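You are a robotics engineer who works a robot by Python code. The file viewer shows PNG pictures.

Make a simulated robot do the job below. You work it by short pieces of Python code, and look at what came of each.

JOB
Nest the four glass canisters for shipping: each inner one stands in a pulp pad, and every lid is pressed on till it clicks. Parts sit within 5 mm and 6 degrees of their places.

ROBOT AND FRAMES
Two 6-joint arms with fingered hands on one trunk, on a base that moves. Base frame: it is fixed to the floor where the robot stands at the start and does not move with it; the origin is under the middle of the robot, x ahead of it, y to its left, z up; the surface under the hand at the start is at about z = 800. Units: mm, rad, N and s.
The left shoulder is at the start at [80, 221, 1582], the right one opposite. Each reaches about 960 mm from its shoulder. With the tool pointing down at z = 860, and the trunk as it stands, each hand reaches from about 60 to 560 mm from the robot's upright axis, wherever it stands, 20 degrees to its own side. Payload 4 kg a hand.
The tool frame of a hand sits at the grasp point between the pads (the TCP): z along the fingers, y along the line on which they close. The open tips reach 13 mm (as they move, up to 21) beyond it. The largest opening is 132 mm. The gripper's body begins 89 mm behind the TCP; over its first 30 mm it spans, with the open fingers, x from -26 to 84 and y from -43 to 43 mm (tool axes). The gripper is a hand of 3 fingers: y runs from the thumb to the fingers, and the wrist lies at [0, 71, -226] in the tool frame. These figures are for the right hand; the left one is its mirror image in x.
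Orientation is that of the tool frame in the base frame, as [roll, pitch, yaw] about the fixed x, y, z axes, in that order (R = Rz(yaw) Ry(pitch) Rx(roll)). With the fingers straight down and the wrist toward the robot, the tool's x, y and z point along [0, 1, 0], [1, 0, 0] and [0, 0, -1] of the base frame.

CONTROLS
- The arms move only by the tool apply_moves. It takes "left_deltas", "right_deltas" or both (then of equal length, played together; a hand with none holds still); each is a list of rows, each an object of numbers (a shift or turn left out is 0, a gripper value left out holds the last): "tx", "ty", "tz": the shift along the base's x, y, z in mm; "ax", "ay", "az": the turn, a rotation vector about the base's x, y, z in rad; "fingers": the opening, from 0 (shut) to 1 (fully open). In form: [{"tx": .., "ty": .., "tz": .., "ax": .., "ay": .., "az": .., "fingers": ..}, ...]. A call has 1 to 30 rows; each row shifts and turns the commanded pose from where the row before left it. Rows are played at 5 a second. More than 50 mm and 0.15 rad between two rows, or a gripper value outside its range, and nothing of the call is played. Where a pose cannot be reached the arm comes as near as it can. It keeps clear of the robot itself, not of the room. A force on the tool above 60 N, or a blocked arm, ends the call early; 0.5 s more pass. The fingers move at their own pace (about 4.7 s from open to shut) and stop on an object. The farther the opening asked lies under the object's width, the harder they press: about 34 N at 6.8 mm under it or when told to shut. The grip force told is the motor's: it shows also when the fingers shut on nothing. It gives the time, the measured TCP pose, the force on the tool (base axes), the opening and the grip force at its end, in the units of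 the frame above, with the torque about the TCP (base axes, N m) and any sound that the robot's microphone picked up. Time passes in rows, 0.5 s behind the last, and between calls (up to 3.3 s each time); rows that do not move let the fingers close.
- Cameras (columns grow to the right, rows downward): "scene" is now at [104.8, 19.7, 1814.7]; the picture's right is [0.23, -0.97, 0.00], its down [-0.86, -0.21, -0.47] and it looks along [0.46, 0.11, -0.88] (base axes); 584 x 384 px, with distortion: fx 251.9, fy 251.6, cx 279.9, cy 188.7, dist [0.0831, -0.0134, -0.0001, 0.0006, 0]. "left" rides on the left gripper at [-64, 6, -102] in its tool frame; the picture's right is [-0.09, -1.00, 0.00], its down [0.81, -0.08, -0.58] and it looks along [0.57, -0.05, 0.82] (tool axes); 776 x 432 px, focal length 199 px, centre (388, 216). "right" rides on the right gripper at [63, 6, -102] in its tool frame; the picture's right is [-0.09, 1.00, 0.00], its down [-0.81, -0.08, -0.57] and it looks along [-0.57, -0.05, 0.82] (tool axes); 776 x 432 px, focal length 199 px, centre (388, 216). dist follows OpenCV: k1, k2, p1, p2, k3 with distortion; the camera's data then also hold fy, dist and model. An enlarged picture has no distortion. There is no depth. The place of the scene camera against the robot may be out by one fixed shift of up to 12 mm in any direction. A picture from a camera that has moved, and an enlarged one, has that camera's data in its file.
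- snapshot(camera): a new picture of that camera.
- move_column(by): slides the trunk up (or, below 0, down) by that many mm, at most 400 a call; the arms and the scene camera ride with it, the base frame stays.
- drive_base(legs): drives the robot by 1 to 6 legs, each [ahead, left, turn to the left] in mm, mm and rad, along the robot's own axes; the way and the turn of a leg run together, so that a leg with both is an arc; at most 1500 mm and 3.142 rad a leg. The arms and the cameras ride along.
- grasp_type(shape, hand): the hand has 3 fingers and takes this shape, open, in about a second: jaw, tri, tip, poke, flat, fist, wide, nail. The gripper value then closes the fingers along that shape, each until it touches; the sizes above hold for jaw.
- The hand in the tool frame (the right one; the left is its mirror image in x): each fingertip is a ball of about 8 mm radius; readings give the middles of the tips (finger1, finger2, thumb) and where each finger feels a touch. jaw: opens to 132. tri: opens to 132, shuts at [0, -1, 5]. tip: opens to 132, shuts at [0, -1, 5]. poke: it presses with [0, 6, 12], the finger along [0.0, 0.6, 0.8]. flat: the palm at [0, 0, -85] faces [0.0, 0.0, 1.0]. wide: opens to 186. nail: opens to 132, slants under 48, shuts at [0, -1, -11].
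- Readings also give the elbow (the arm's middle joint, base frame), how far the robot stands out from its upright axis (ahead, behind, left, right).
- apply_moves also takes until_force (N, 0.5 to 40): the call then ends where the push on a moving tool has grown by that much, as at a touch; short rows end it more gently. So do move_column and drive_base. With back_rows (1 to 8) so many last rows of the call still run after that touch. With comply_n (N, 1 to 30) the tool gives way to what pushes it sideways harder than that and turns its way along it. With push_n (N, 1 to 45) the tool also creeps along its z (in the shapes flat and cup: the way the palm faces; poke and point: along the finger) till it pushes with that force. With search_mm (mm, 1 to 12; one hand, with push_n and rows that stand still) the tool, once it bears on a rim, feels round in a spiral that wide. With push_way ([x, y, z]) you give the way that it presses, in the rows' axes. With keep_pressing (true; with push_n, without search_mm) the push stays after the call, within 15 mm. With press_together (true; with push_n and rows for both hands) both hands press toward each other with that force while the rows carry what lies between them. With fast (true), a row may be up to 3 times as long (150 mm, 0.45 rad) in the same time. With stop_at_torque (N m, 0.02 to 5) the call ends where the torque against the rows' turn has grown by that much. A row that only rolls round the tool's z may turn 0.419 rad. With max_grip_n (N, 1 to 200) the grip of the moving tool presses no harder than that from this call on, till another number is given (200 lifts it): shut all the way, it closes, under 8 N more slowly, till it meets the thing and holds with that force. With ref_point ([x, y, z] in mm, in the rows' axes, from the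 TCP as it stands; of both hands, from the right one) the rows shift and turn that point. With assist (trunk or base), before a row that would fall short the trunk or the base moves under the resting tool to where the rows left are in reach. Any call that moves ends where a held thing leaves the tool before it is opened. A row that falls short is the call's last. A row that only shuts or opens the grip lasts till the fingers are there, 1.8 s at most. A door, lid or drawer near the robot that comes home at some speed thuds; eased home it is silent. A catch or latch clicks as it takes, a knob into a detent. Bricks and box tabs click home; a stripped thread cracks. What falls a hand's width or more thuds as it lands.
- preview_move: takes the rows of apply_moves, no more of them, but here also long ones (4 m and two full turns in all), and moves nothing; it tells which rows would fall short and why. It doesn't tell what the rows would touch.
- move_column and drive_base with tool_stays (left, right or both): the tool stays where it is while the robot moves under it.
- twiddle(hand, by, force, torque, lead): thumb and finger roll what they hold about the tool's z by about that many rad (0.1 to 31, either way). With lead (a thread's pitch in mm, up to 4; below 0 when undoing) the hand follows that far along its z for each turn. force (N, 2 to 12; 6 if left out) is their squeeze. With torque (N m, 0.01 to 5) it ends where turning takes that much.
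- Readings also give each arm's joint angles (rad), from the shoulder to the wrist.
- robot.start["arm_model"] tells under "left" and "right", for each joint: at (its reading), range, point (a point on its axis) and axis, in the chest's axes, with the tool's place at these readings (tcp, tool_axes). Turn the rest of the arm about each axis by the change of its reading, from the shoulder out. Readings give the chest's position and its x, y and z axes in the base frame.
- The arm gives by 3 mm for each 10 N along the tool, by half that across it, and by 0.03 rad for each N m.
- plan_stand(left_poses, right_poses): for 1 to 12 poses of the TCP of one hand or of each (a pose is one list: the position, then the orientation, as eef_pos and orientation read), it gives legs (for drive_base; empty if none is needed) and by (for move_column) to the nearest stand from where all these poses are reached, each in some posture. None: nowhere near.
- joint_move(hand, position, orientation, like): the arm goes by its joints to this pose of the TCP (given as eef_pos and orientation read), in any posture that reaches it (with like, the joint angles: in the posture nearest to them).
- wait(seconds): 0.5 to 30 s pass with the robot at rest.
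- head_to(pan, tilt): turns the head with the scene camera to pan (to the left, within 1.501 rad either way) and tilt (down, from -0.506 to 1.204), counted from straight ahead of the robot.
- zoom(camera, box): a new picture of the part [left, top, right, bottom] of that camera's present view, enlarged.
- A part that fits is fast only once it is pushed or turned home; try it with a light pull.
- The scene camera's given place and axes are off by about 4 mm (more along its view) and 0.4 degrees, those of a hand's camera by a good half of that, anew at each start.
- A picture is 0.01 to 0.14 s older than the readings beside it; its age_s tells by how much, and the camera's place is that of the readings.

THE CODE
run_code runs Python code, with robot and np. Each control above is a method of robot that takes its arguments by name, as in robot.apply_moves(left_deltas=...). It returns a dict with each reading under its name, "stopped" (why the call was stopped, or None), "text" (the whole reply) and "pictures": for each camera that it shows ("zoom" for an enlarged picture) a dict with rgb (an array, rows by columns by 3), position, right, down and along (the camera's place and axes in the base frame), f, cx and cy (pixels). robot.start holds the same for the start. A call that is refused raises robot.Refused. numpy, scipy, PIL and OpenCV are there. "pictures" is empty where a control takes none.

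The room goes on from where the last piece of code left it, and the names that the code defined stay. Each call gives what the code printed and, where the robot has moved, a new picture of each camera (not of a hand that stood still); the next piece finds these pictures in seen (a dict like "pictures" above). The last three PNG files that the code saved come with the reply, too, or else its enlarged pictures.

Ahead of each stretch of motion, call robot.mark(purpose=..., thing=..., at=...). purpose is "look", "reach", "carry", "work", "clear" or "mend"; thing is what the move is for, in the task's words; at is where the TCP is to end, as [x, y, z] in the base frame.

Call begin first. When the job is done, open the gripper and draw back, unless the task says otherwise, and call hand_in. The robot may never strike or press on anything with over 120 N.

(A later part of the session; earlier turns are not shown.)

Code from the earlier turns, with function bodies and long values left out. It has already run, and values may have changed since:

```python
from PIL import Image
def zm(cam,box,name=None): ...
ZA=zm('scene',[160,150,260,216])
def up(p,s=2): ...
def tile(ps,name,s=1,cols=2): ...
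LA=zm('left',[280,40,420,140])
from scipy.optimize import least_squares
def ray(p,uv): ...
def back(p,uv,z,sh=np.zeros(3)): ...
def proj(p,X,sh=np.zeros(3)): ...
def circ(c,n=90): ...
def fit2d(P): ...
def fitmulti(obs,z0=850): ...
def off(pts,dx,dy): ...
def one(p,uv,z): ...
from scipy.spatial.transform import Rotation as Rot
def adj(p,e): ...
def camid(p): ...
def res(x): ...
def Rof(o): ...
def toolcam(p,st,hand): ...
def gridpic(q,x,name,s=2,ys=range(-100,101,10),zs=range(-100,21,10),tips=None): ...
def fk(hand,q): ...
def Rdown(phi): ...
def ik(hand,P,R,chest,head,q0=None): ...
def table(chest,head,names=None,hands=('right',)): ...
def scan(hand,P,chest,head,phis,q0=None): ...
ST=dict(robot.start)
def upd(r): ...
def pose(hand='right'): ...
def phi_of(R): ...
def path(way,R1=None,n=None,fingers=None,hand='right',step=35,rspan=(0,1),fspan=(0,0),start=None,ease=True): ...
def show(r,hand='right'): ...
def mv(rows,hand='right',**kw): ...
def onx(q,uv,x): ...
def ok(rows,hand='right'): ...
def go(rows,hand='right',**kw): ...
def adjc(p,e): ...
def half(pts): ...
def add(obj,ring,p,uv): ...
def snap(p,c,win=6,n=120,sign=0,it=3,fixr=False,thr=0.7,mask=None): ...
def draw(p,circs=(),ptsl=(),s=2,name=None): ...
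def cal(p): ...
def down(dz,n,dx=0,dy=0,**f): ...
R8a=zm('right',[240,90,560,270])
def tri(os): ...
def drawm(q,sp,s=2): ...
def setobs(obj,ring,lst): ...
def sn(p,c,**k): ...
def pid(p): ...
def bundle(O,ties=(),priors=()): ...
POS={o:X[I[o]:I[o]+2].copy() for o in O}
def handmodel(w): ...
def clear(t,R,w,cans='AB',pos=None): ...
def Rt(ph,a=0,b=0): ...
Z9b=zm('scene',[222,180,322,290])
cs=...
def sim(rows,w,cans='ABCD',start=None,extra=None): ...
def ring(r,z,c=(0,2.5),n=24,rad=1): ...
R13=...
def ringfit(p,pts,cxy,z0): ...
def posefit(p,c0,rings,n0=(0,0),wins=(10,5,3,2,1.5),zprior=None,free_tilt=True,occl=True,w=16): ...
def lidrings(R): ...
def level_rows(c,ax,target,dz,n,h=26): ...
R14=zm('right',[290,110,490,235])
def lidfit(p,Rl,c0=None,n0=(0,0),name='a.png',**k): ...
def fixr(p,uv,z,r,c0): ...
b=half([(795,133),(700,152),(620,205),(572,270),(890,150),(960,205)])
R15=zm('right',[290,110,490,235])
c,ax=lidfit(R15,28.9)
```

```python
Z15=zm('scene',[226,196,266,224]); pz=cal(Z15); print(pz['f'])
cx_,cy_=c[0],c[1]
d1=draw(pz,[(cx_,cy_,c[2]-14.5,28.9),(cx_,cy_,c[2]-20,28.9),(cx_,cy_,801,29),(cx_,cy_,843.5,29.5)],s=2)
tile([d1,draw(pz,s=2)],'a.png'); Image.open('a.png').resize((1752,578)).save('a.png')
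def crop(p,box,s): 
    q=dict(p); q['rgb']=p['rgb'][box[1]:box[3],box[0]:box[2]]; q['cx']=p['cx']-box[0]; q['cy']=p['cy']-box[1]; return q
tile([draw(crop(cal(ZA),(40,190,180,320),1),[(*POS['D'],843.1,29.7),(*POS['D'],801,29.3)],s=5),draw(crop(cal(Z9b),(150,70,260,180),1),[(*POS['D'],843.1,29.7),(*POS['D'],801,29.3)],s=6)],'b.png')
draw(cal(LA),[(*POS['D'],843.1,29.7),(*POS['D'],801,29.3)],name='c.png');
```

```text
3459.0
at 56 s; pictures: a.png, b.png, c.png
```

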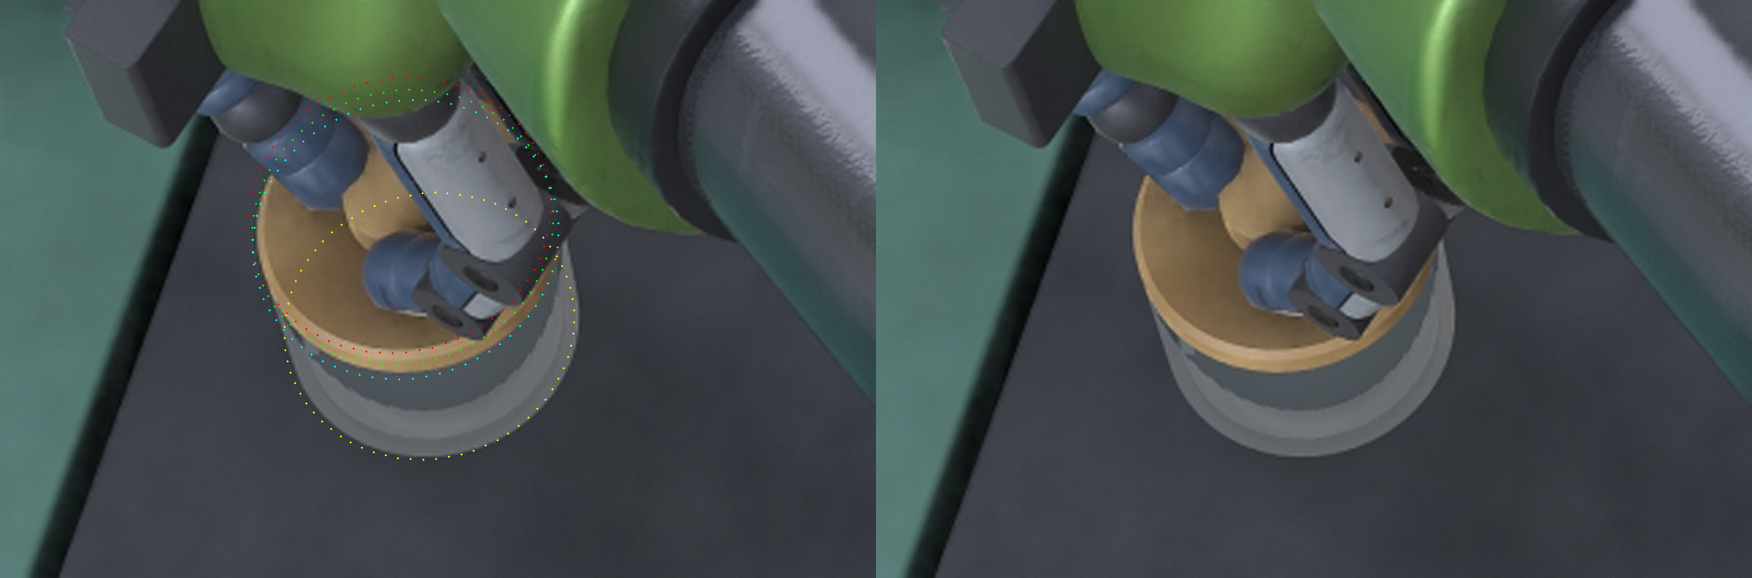

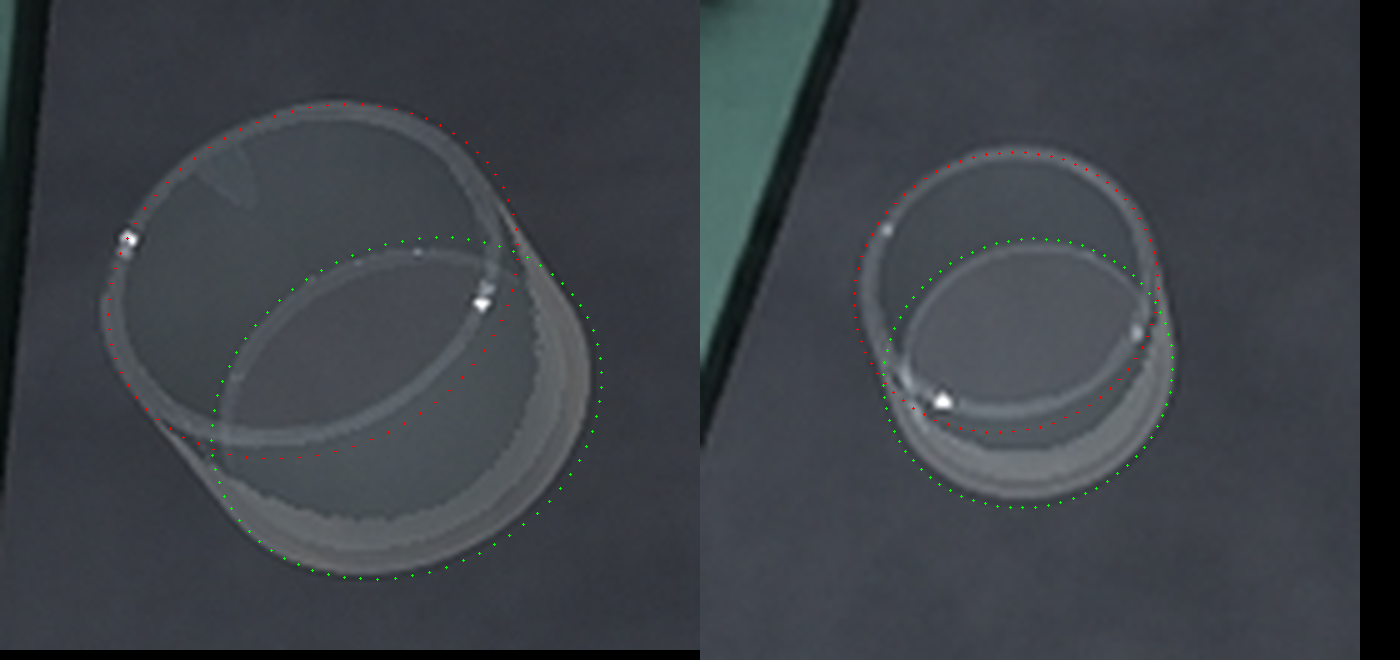

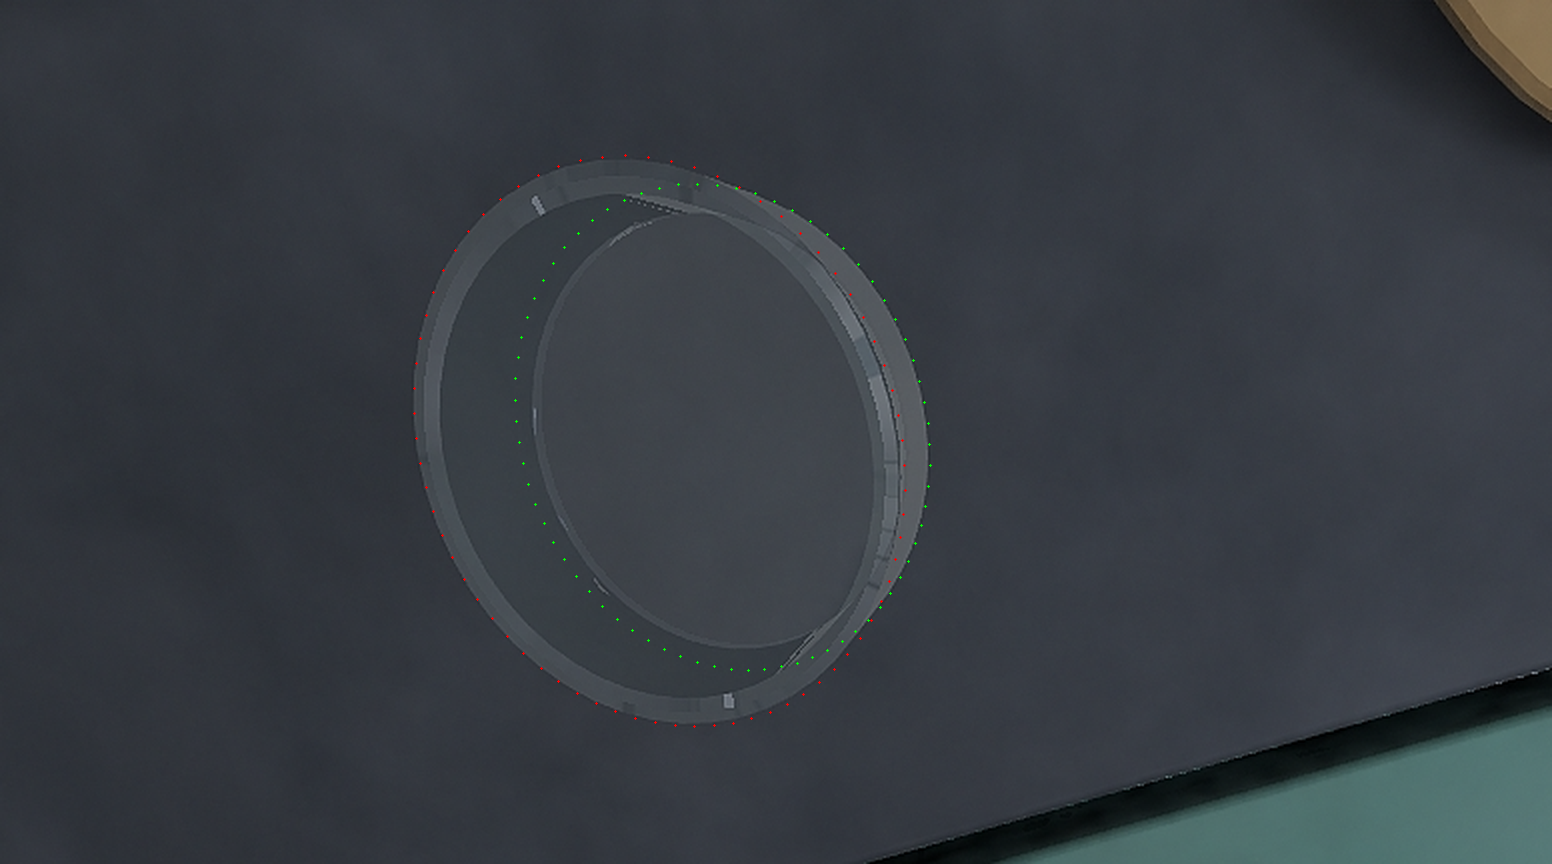

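```python
robot.mark(purpose='carry',thing='smallest canister',at=[477,71,968])
r=mv([dict(tz=3),dict(tz=5),dict(tz=8),dict(tz=9)])
R16=zm('right',[290,110,490,235]); c,ax=lidfit(R16,28.9)
def yawed(dphi): return Rot.from_euler('z',dphi,degrees=True).as_matrix()@pose()[1]
def gochk(rows,w,extra=None,minc=5,cans='ABC',**kw):
    s=sim(rows,w,cans,extra=extra); print(s)
    if min(v[0] for v in s.values())<minc: print('TOO CLOSE'); return None
    return go(rows,**kw)
a=R15['rgb'][55:120,330:470].astype(float); b=R16['rgb'][55:120,330:470].astype(float)
cc=np.corrcoef(a.ravel(),b.ravel())[0,1]; print('same view of the glass',cc)
if cc>0.9:
    t,R=pose(); Rg=yawed(-118-phi_of(R)); g=np.r_[POS['C'],0]-Rg@[1.5,4.8,0]
    rows=path([(t[0]-2,t[1]-20,935),(485,330,975),(475,160,980),(g[0],g[1],968)],Rg,n=18,rspan=(.1,1))
    r=gochk(rows,16,extra=ring(30,66,(1.5,1.5)))
    R17=zm('right',[270,100,510,244]); c,ax=lidfit(R17,28.9,name='b.png')
```

```text
stopped: None
  eef_pos [502.9, 555.3, 889.1]
  orientation [3.095, -0.008, 0.085]
  contact_force [-0.3, 1.0, -1.2]
  torque [0.02, 0.02, -0.02]
  width 16.8
  grasp_force 34.0
  fingertips [[11.8, 15.7, 5.9], [-12.3, 12.2, 3.8], [-0.4, -12.4, 1.1]]
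  joint angles [-0.817, 0.538, 0.0, 0.82, 0.394, -0.796, 2.464]
  * right_touch [[9.4, 11.8, 3.3], [-8.4, 10.1, 4.0], [-0.4, -7.1, 2.5]]
  * right joints allow a turn about the tool's z of [0.349, -0.698]
knob top [505.94 550.06 891.94] tool [ 2.6   5.61 -2.56] axis [ 0.0076 -0.0165  0.9998] tilt deg 1.04 plug bottom [505.74 550.49 865.95] (107, 118)
same view of the glass 0.8762742217251308
at 57 s; pictures: scene, right, a.png
```

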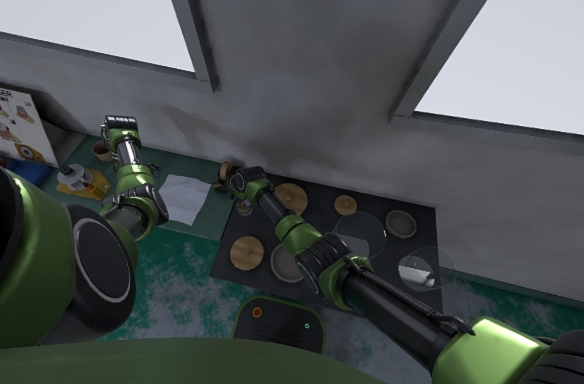

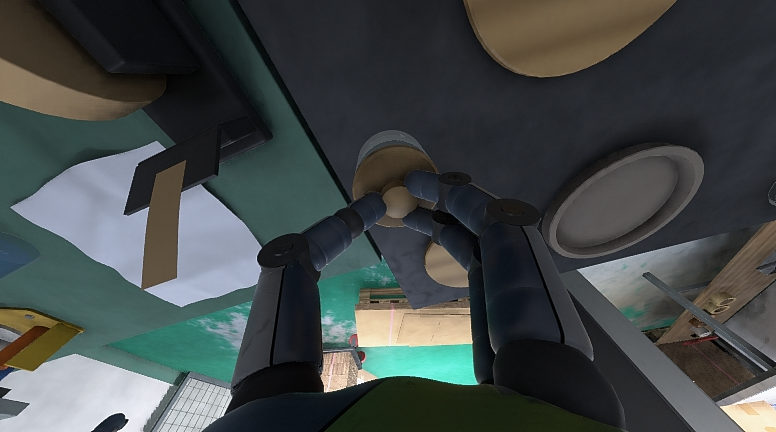

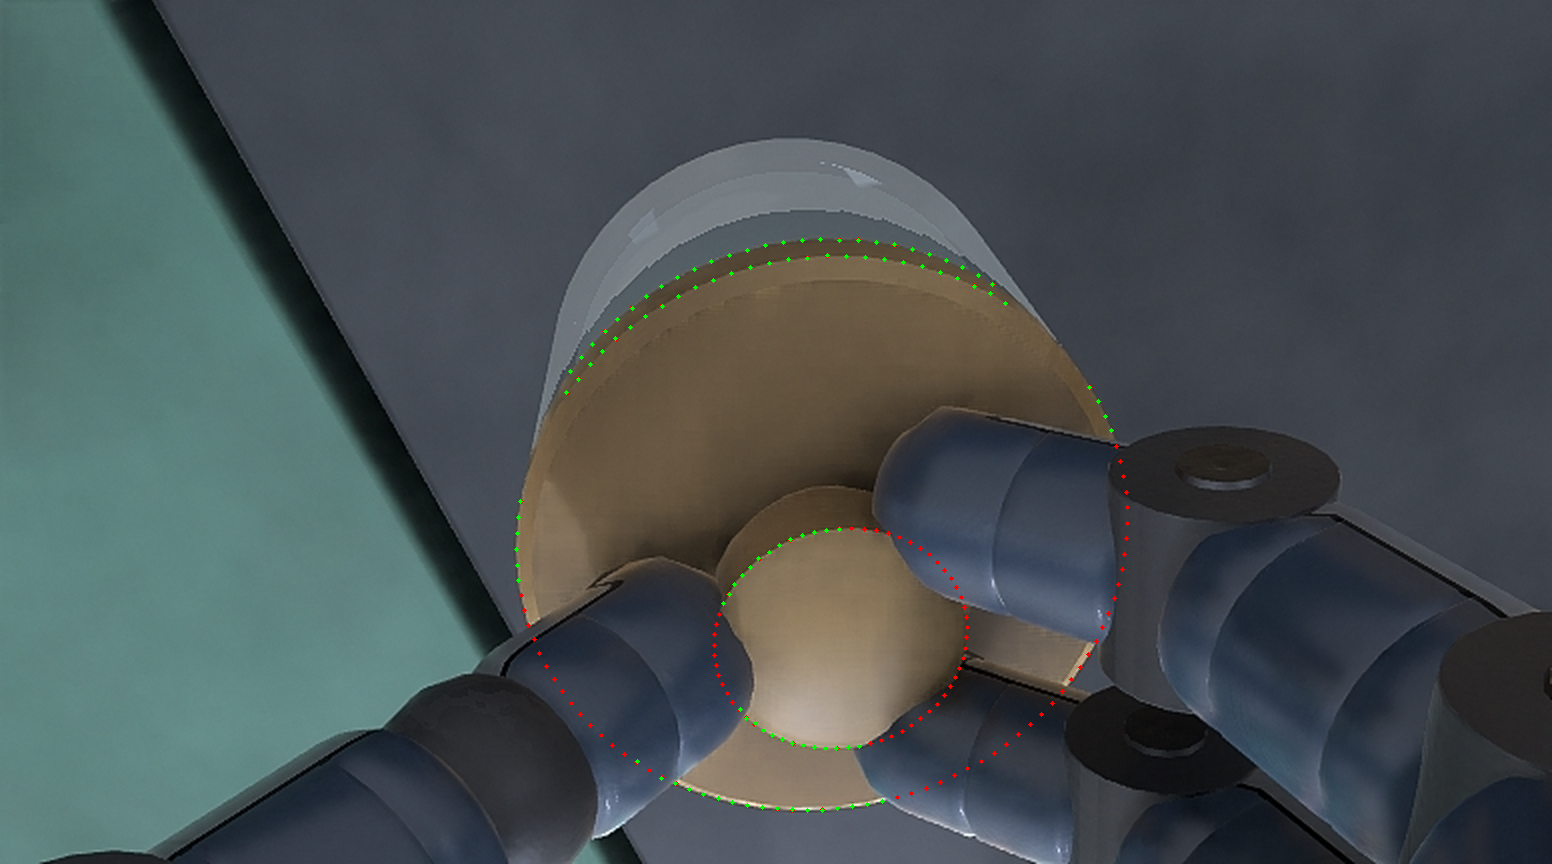

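```python
for z in(817,818,819): print(z,snap(cal(R8a),(476,68,z,33),win=8,sign=1)[0])
t,R=pose(); Rg=yawed(-118-phi_of(R)); g=np.r_[POS['C'],0]-Rg@[1.5,4.8,0]
rows=path([(t[0]-2,t[1]-20,935),(485,330,975),(475,160,980),(g[0],g[1],968)],Rg,n=18,rspan=(.1,1))
robot.mark(purpose='carry',thing='smallest canister',at=[float(g[0]),float(g[1]),876])
r=gochk(rows,16,extra=ring(30,66,(1.5,1.5)))
R17=zm('right',[270,100,510,244]); c,ax=lidfit(R17,28.9,name='b.png')
```

```text
817 [474.7286  69.0594 817.      33.8699]
818 [475.0997  68.875  818.      33.6671]
819 [475.4437  68.7123 819.      33.4603]
{'A': (22.1, 'load', 14), 'B': (157.6, 'load', 17), 'C': (17.0, 'load', 17)}
stopped: None
  eef_pos [472.7, 71.9, 967.7]
  orientation [3.098, -0.011, -0.491]
  contact_force [0.1, 0.1, -1.5]
  torque [-0.03, -0.02, -0.05]
  width 16.5
  grasp_force 33.8
  fingertips [[12.1, 15.0, 5.6], [-12.3, 12.2, 3.8], [0.4, -12.2, 1.8]]
  joint angles [0.134, -0.63, 0.0, 2.283, 0.504, -1.223, 2.211]
  * right_touch [[8.8, 12.0, 4.6], [-7.0, 10.0, 4.1], [1.1, -7.0, 3.0]]
  * right joints allow a turn about the tool's z of [0.524, -1.047]
knob top [472.81  67.38 967.8 ] tool [2.23 3.93 0.1 ] axis [-0.005  -0.0213  0.9998] tilt deg 1.25 plug bottom [472.94  67.93 941.8 ] (110, 116)
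at 62 s; pictures: scene, right, b.png
```

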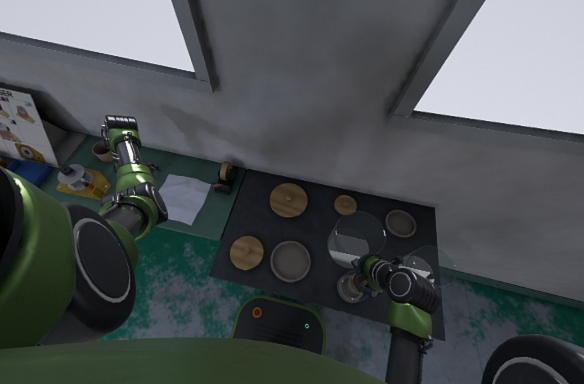

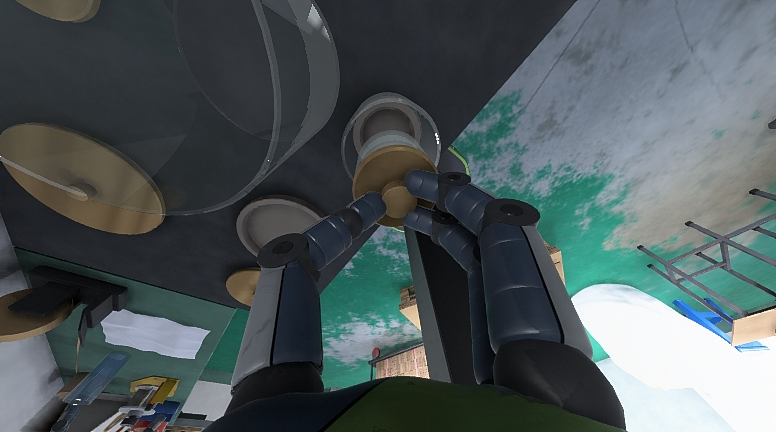

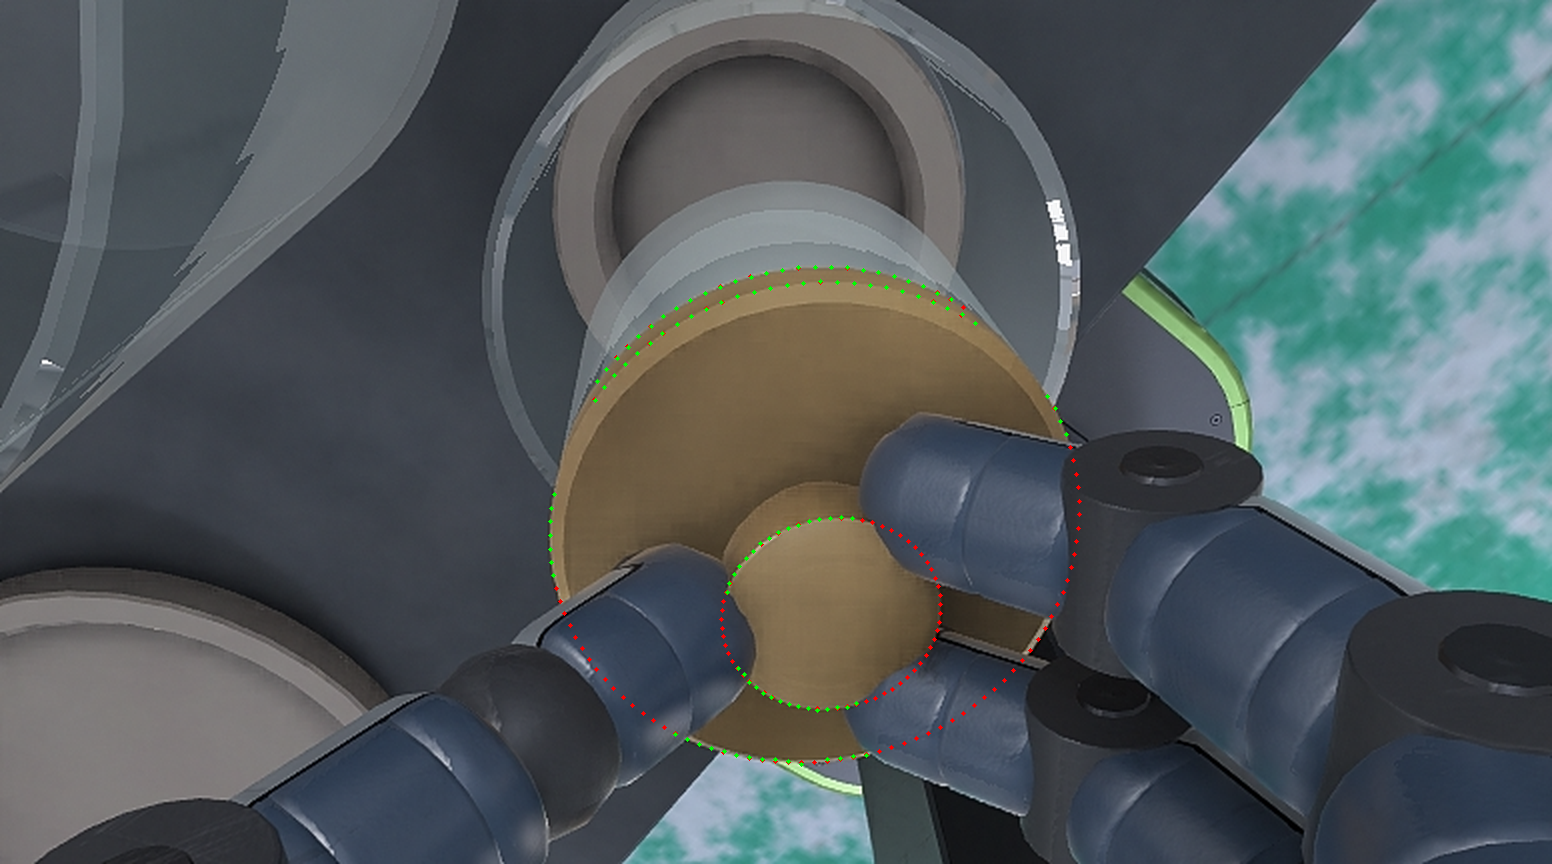

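```python
pc=cal(R17)
cp,e=snap(pc,(475,68,818.5,33.2),win=6,sign=1); print('pad',cp,len(e))
b=half([(790,181),(700,200),(630,250),(597,305),(870,194),(930,240)])
zb=c[2]-68.5
print(one(pc,b,zb),fixr(pc,b,zb,29.5,POS['C']))
print('Crim',one(pc,half([(482,290),(500,180),(545,105),(505,410),(550,485),(1080,275),(1060,165),(1000,72),(1062,390)]),884.5))
cb=fixr(pc,b,zb,29.5,POS['C'])[0]
d=cp[:2]-cb; print(d)
```

```text
pad [475.916   66.6591 818.5     33.2006] 80
(array([471.4,  69.2, 899.3,  29.7]), np.float64(0.18)) (array([471.62,  69.17]), np.float64(0.19))
Crim (array([475.3,  65.8, 884.5,  46.4]), np.float64(0.15))
[ 4.296  -2.5109]
at 62 s; pictures: none, as the robot has not moved
```

```python
robot.mark(purpose='carry',thing='smallest canister',at=[477,70.7,876])
b0=(c-68*ax)[:2]
rows=level_rows(c,ax,b0+[4.0,-2.6],-60,5,h=68)
r=gochk(rows,16,extra=ring(30,66,(1.5,1.5)))
r=gochk(down(-18,4)+down(-20,10),16,cans='AB',minc=3,until_force=4)
R18=zm('right',[250,90,550,257]); c,ax=lidfit(R18,28.9)
print('pad',snap(cal(R18),(475.9,66.7,818.5,33.2),win=6,sign=1)[0])
zm('scene',[325,262,385,312],'b.png');
```

```text
{'A': (20.0, 't2', 4), 'B': (140.7, 'cam', 4), 'C': (10.4, 'load', 4)}
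stopped: None
  eef_pos [478.6, 71.2, 909.3]
  orientation [3.081, -0.012, -0.491]
  contact_force [0.0, 0.2, -1.4]
  torque [0.01, -0.03, 0.01]
  width 16.5
  grasp_force 33.7
  fingertips [[12.1, 15.0, 5.6], [-12.3, 12.2, 3.8], [0.4, -12.2, 1.8]]
  joint angles [0.127, -0.592, 0.0, 2.094, 0.517, -1.1, 2.145]
  * right_touch [[9.6, 11.7, 3.7], [-8.3, 9.7, 4.3], [0.0, -7.2, 3.0]]
  * right joints allow a turn about the tool's z of [0.524, -1.222]
{'A': (18.4, 't2', 0), 'B': (120.8, 'cam', 13)}
stopped: stopped in row 14 (right hand): the force on the tool changed by as much as was asked; the commanded pose now lies on the row's line, as far along as the tool got
  eef_pos [478.0, 70.1, 875.3]
  orientation [3.077, -0.012, -0.489]
  contact_force [-0.2, -1.3, -0.5]
  torque [0.02, 0.04, 0.02]
  width 16.2
  grasp_force 33.8
  fingertips [[12.0, 15.6, 5.2], [-12.3, 12.2, 3.8], [0.4, -12.2, 1.8]]
  joint angles [0.126, -0.571, 0.0, 1.986, 0.539, -1.025, 2.094]
  * right_touch [[9.0, 12.1, 3.5], [-6.3, 9.1, 3.6], [-0.3, -7.0, 2.6]]
  * right joints allow a turn about the tool's z of [0.524, -1.396]
  * stopped in row 14 (right hand) the force on the tool changed by as much as was asked; the commanded pose now lies on the row's line, as far along as the tool got
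knob top [479.1   66.78 874.45] tool [2.52 2.35 1.04] axis [ 0.001  -0.0063  1.    ] tilt deg 0.37 plug bottom [479.08  66.95 848.45] (115, 118)
pad [477.3521  67.3891 818.5     33.3393]
at 67 s; pictures: scene, right, a.png, b.png
```

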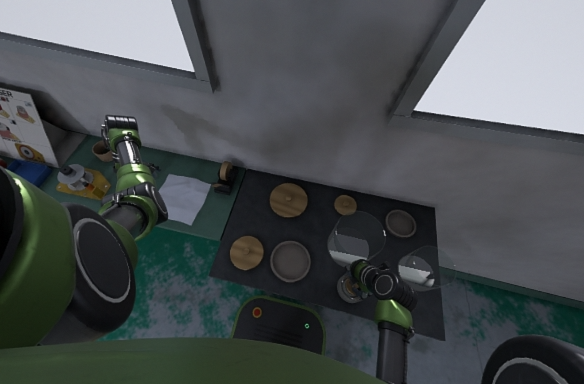

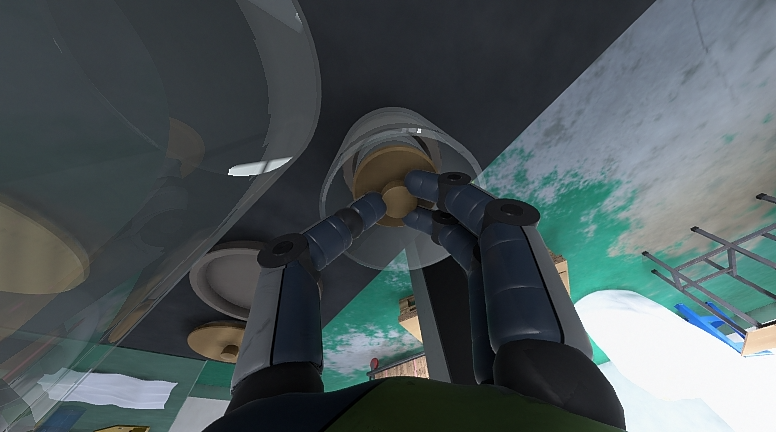

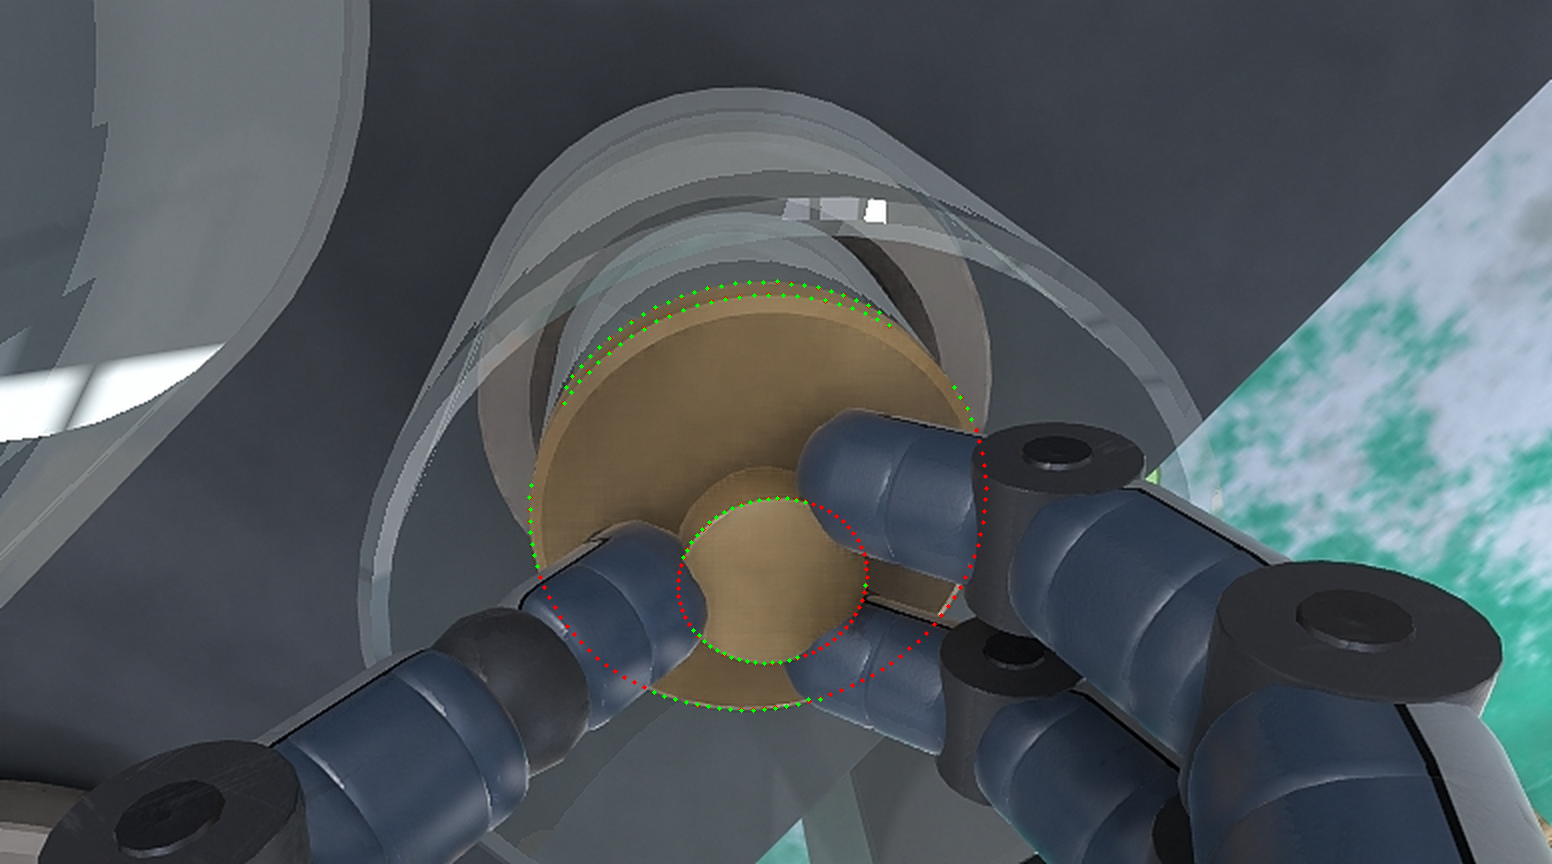

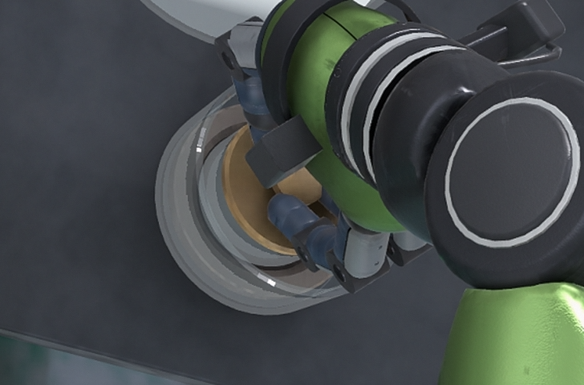

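```python
t,R=pose(); y=R[:,1]
robot.mark(purpose='clear',thing='smallest canister',at=[float(t[0]),float(t[1]),915])
r=mv([dict(fingers=0.17),dict(tx=float(1.5*y[0]),ty=float(1.5*y[1])),dict(tz=5),dict(tz=14),dict(tz=21)])
R19=zm('right',[270,90,510,224]); c,ax=lidfit(R19,28.9,c0=np.array([478,67,875.]),w=23)
print('pad',snap(cal(R19),(476.5,67,818.5,33.2),win=6,sign=1)[0])
Rg=Rdown(-118); g=np.r_[POS['PC'],0]-1.0*Rg[:,1]
rows=path([(520,25,950),(590,0,960),(680,0,955),(785,10,905),(g[0],g[1],845)],Rg,n=16,fingers=0.365,rspan=(0,.5))
robot.mark(purpose='reach',thing='middle pulp pad',at=[float(g[0]),float(g[1]),819])
r=gochk(rows,48)
if r:
    R20=zm('right',[240,90,540,257]); cp,e=snap(cal(R20),(*POS['PC'],814.3,49.8),win=8,sign=1); print(cp); draw(R20,[],[e],name='b.png')
zm('scene',[325,262,385,312],'c.png');
```

```text
stopped: None
  eef_pos [478.6, 68.8, 915.8]
  orientation [3.078, -0.016, -0.49]
  contact_force [-0.1, 0.1, 1.5]
  torque [-0.02, 0.04, 0.03]
  width 22.2
  grasp_force 0.0
  fingertips [[11.8, 19.5, 4.9], [-11.6, 18.3, 4.4], [-0.3, -19.0, 3.7]]
  joint angles [0.131, -0.597, 0.0, 2.117, 0.513, -1.117, 2.15]
  * right joints allow a turn about the tool's z of [0.524, -1.222]
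knob top [479.26  66.79 874.26] tool [ 0.87 -1.19 41.57] axis [-0.      0.0011  1.    ] tilt deg 0.06 plug bottom [479.27  66.77 848.26] (168, 170)
pad [478.3703  65.9356 818.5     31.3333]
{'A': (9.3, 't2', 1), 'B': (17.0, 'f3', 9), 'C': (21.8, 't2', 0)}
PREVIEW right hand would fall short: row 2, 3, 4, 5, 6, 7, 8, 9 (row 2: the arm would meet the robot's body; short by 21.0 mm and 0.0 rad; another posture of the arm reaches the last pose; with assist the robot looks for a place from which the rows are in reach)
right fingertips at the last pose, as now bent (base frame): [[807.0, -10.0, 839.0], [786.0, 1.0, 839.0], [814.0, 29.0, 840.0]]
at 69 s; pictures: scene, right, a.png, c.png
```

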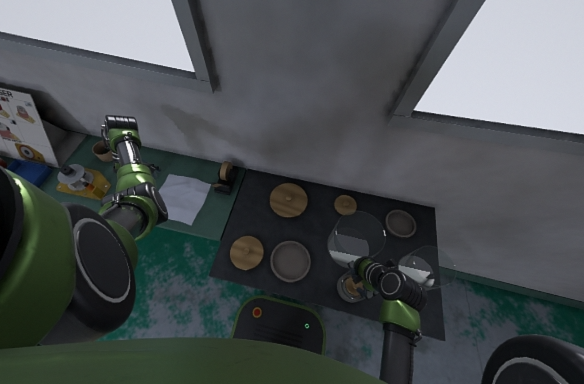

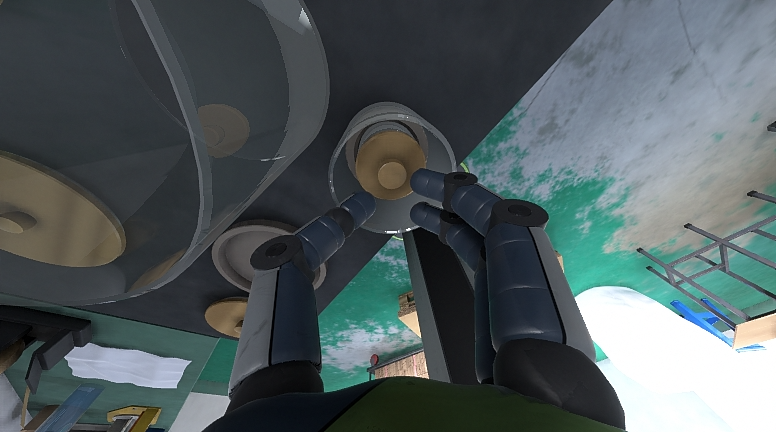

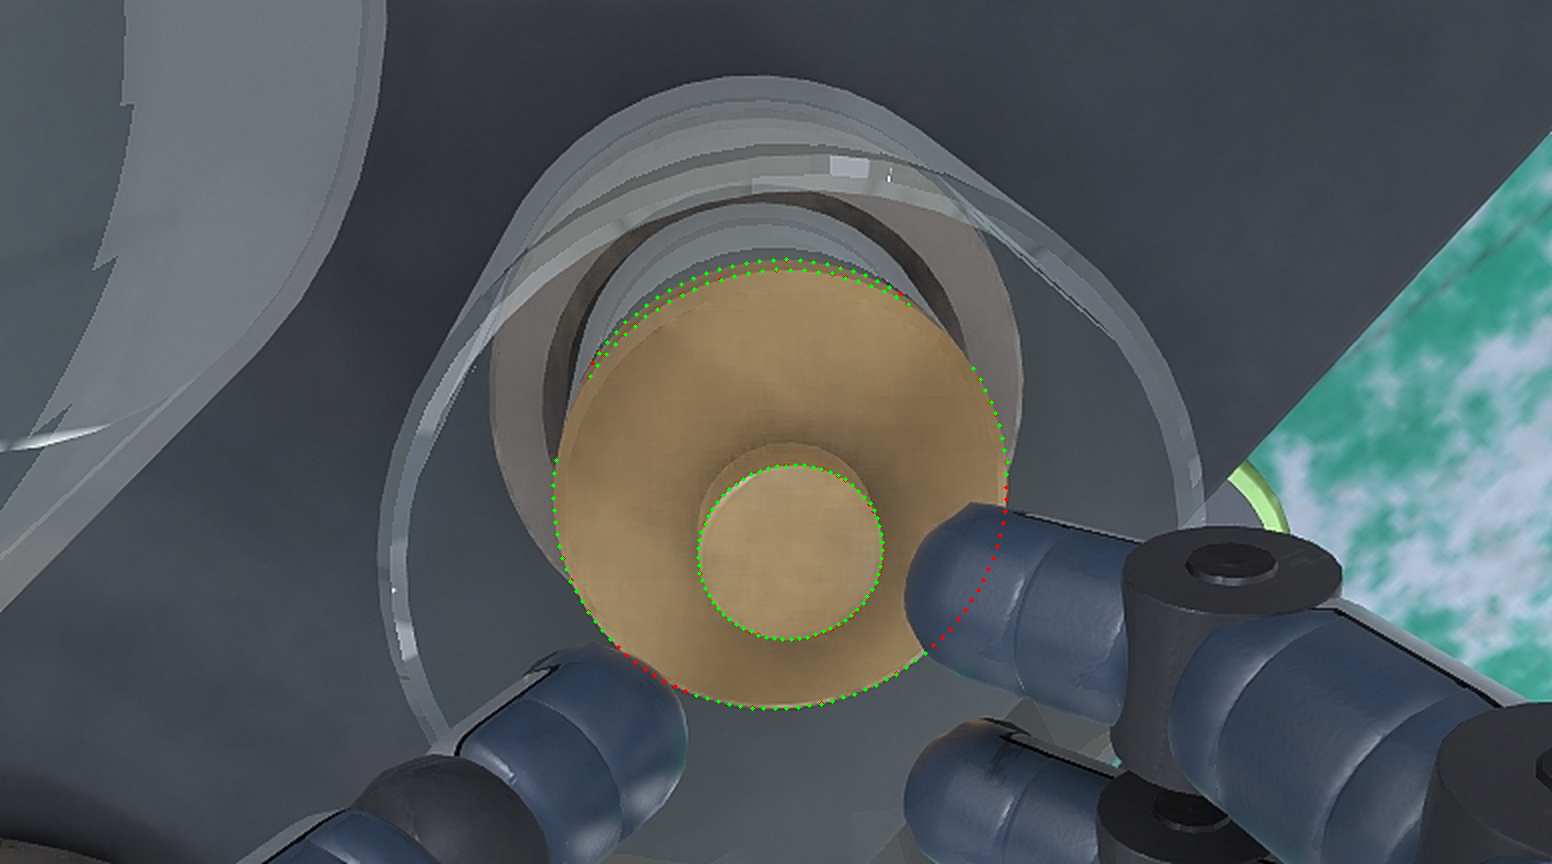

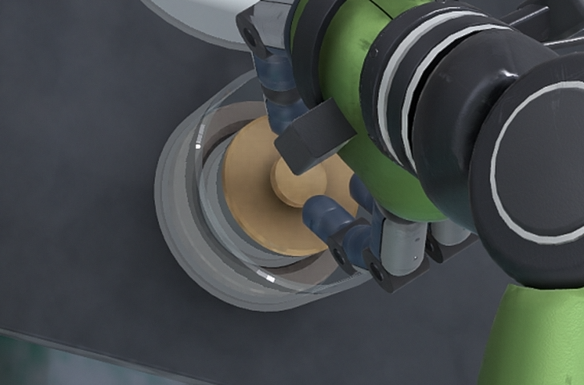

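```python
pc=cal(R19)
print('Crim',one(pc,half([(378,560),(392,440),(440,335),(392,670),(425,750),(1206,520),(1185,410),(1130,310)]),884.5))
print('pad',one(pc,half([(543,410),(560,320),(610,250),(965,350),(930,265),(870,212)]),818.5))
t,R=pose()
rows=path([(495,70,965),(550,72,998),(660,55,998),(775,20,925),(g[0],g[1],845)],Rg,n=17,fingers=0.365,rspan=(0,.5))
robot.mark(purpose='reach',thing='middle pulp pad',at=[float(g[0]),float(g[1]),819])
r=gochk(rows,40)
if r:
    R20=zm('right',[240,90,540,257]); cp,e=snap(cal(R20),(*POS['PC'],814.3,49.8),win=8,sign=1); print(cp); draw(R20,[],[e],name='b.png')
    Z20=zm('scene',[320,185,460,320]); draw(cal(Z20),cs,name='c.png')
```

```text
Crim (array([477.3,  68.4, 884.5,  46.4]), np.float64(0.3))
pad (array([478.6,  67.6, 818.5,  33. ]), np.float64(0.25))
{'A': (6.7, 't2', 3), 'B': (57.7, 'f2', 14), 'C': (25.3, 't2', 0)}
stopped: None
  eef_pos [805.7, 11.8, 843.0]
  orientation [3.136, 0.004, -0.488]
  contact_force [0.3, -0.4, 0.1]
  torque [-0.02, 0.02, 0.0]
  width 47.7
  grasp_force 0.0
  fingertips [[12.6, 31.7, 4.7], [-12.0, 32.3, 4.9], [0.6, -33.0, 4.3]]
  joint angles [0.433, 0.33, 0.0, 0.998, 0.71, -1.124, 1.735]
  * right joints allow a turn about the tool's z of [0.873, -1.047]
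[804.9134  10.0653 814.3     49.8634]
at 73 s; pictures: scene, right, b.png, c.png
```

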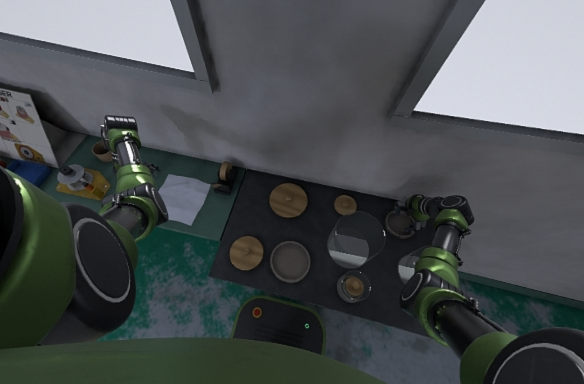

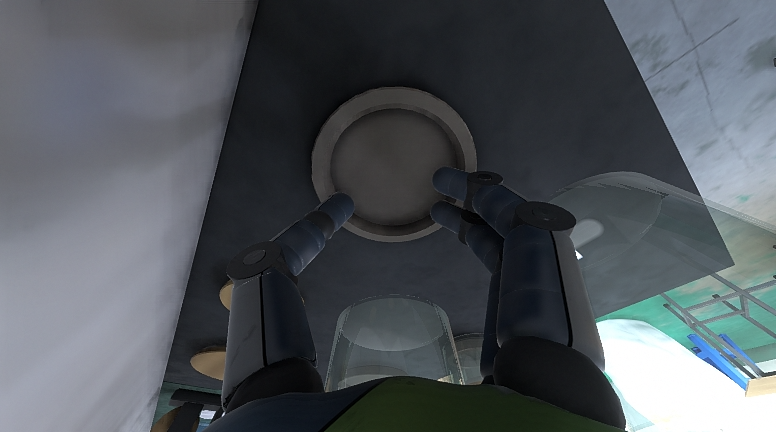

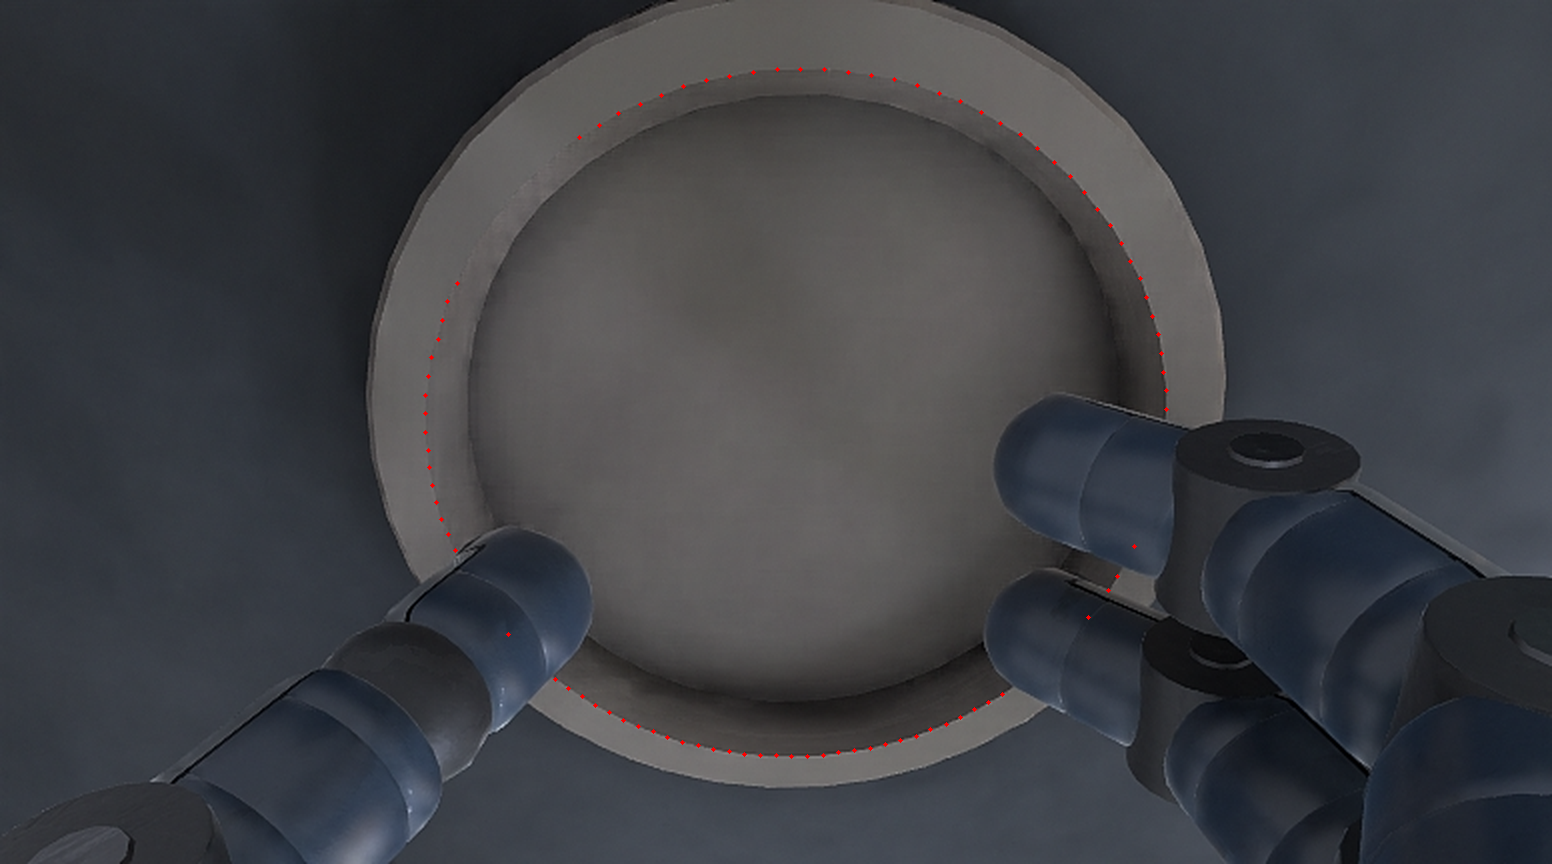

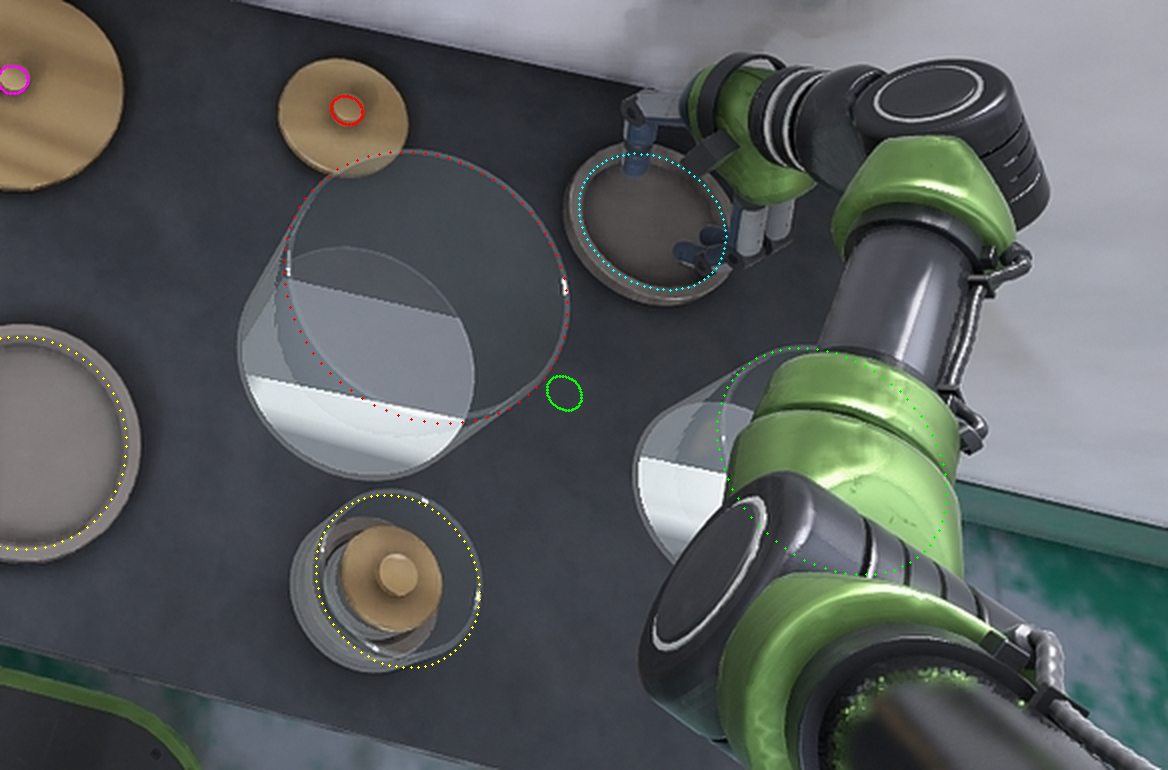

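```python
POS['C']=np.array([477.3,68.4])
for ph in(-130,-118,-105,-95,-85):
    rows=path([(800,8,900),(760,-25,965),(*POS['B'],965),(*POS['B'],890)],Rdown(ph),n=20)
    print(ph,robot.preview_move(right_deltas=rows)['text'][:250])
```

```text
-130 every row is in reach
right fingertips at the last pose, as now bent (base frame): [[648.0, -134.0, 886.0], [630.0, -119.0, 886.0], [681.0, -77.0, 887.0]]
-118 every row is in reach
right fingertips at the last pose, as now bent (base frame): [[655.0, -136.0, 886.0], [634.0, -125.0, 886.0], [675.0, -73.0, 887.0]]
-105 every row is in reach
right fingertips at the last pose, as now bent (base frame): [[663.0, -136.0, 886.0], [640.0, -130.0, 886.0], [668.0, -70.0, 887.0]]
-95 every row is in reach
right fingertips at the last pose, as now bent (base frame): [[669.0, -135.0, 886.0], [645.0, -133.0, 886.0], [663.0, -69.0, 887.0]]
-85 every row is in reach
right fingertips at the last pose, as now bent (base frame): [[675.0, -133.0, 886.0], [651.0, -135.0, 886.0], [657.0, -69.0, 887.0]]
at 73 s; pictures: scene
```

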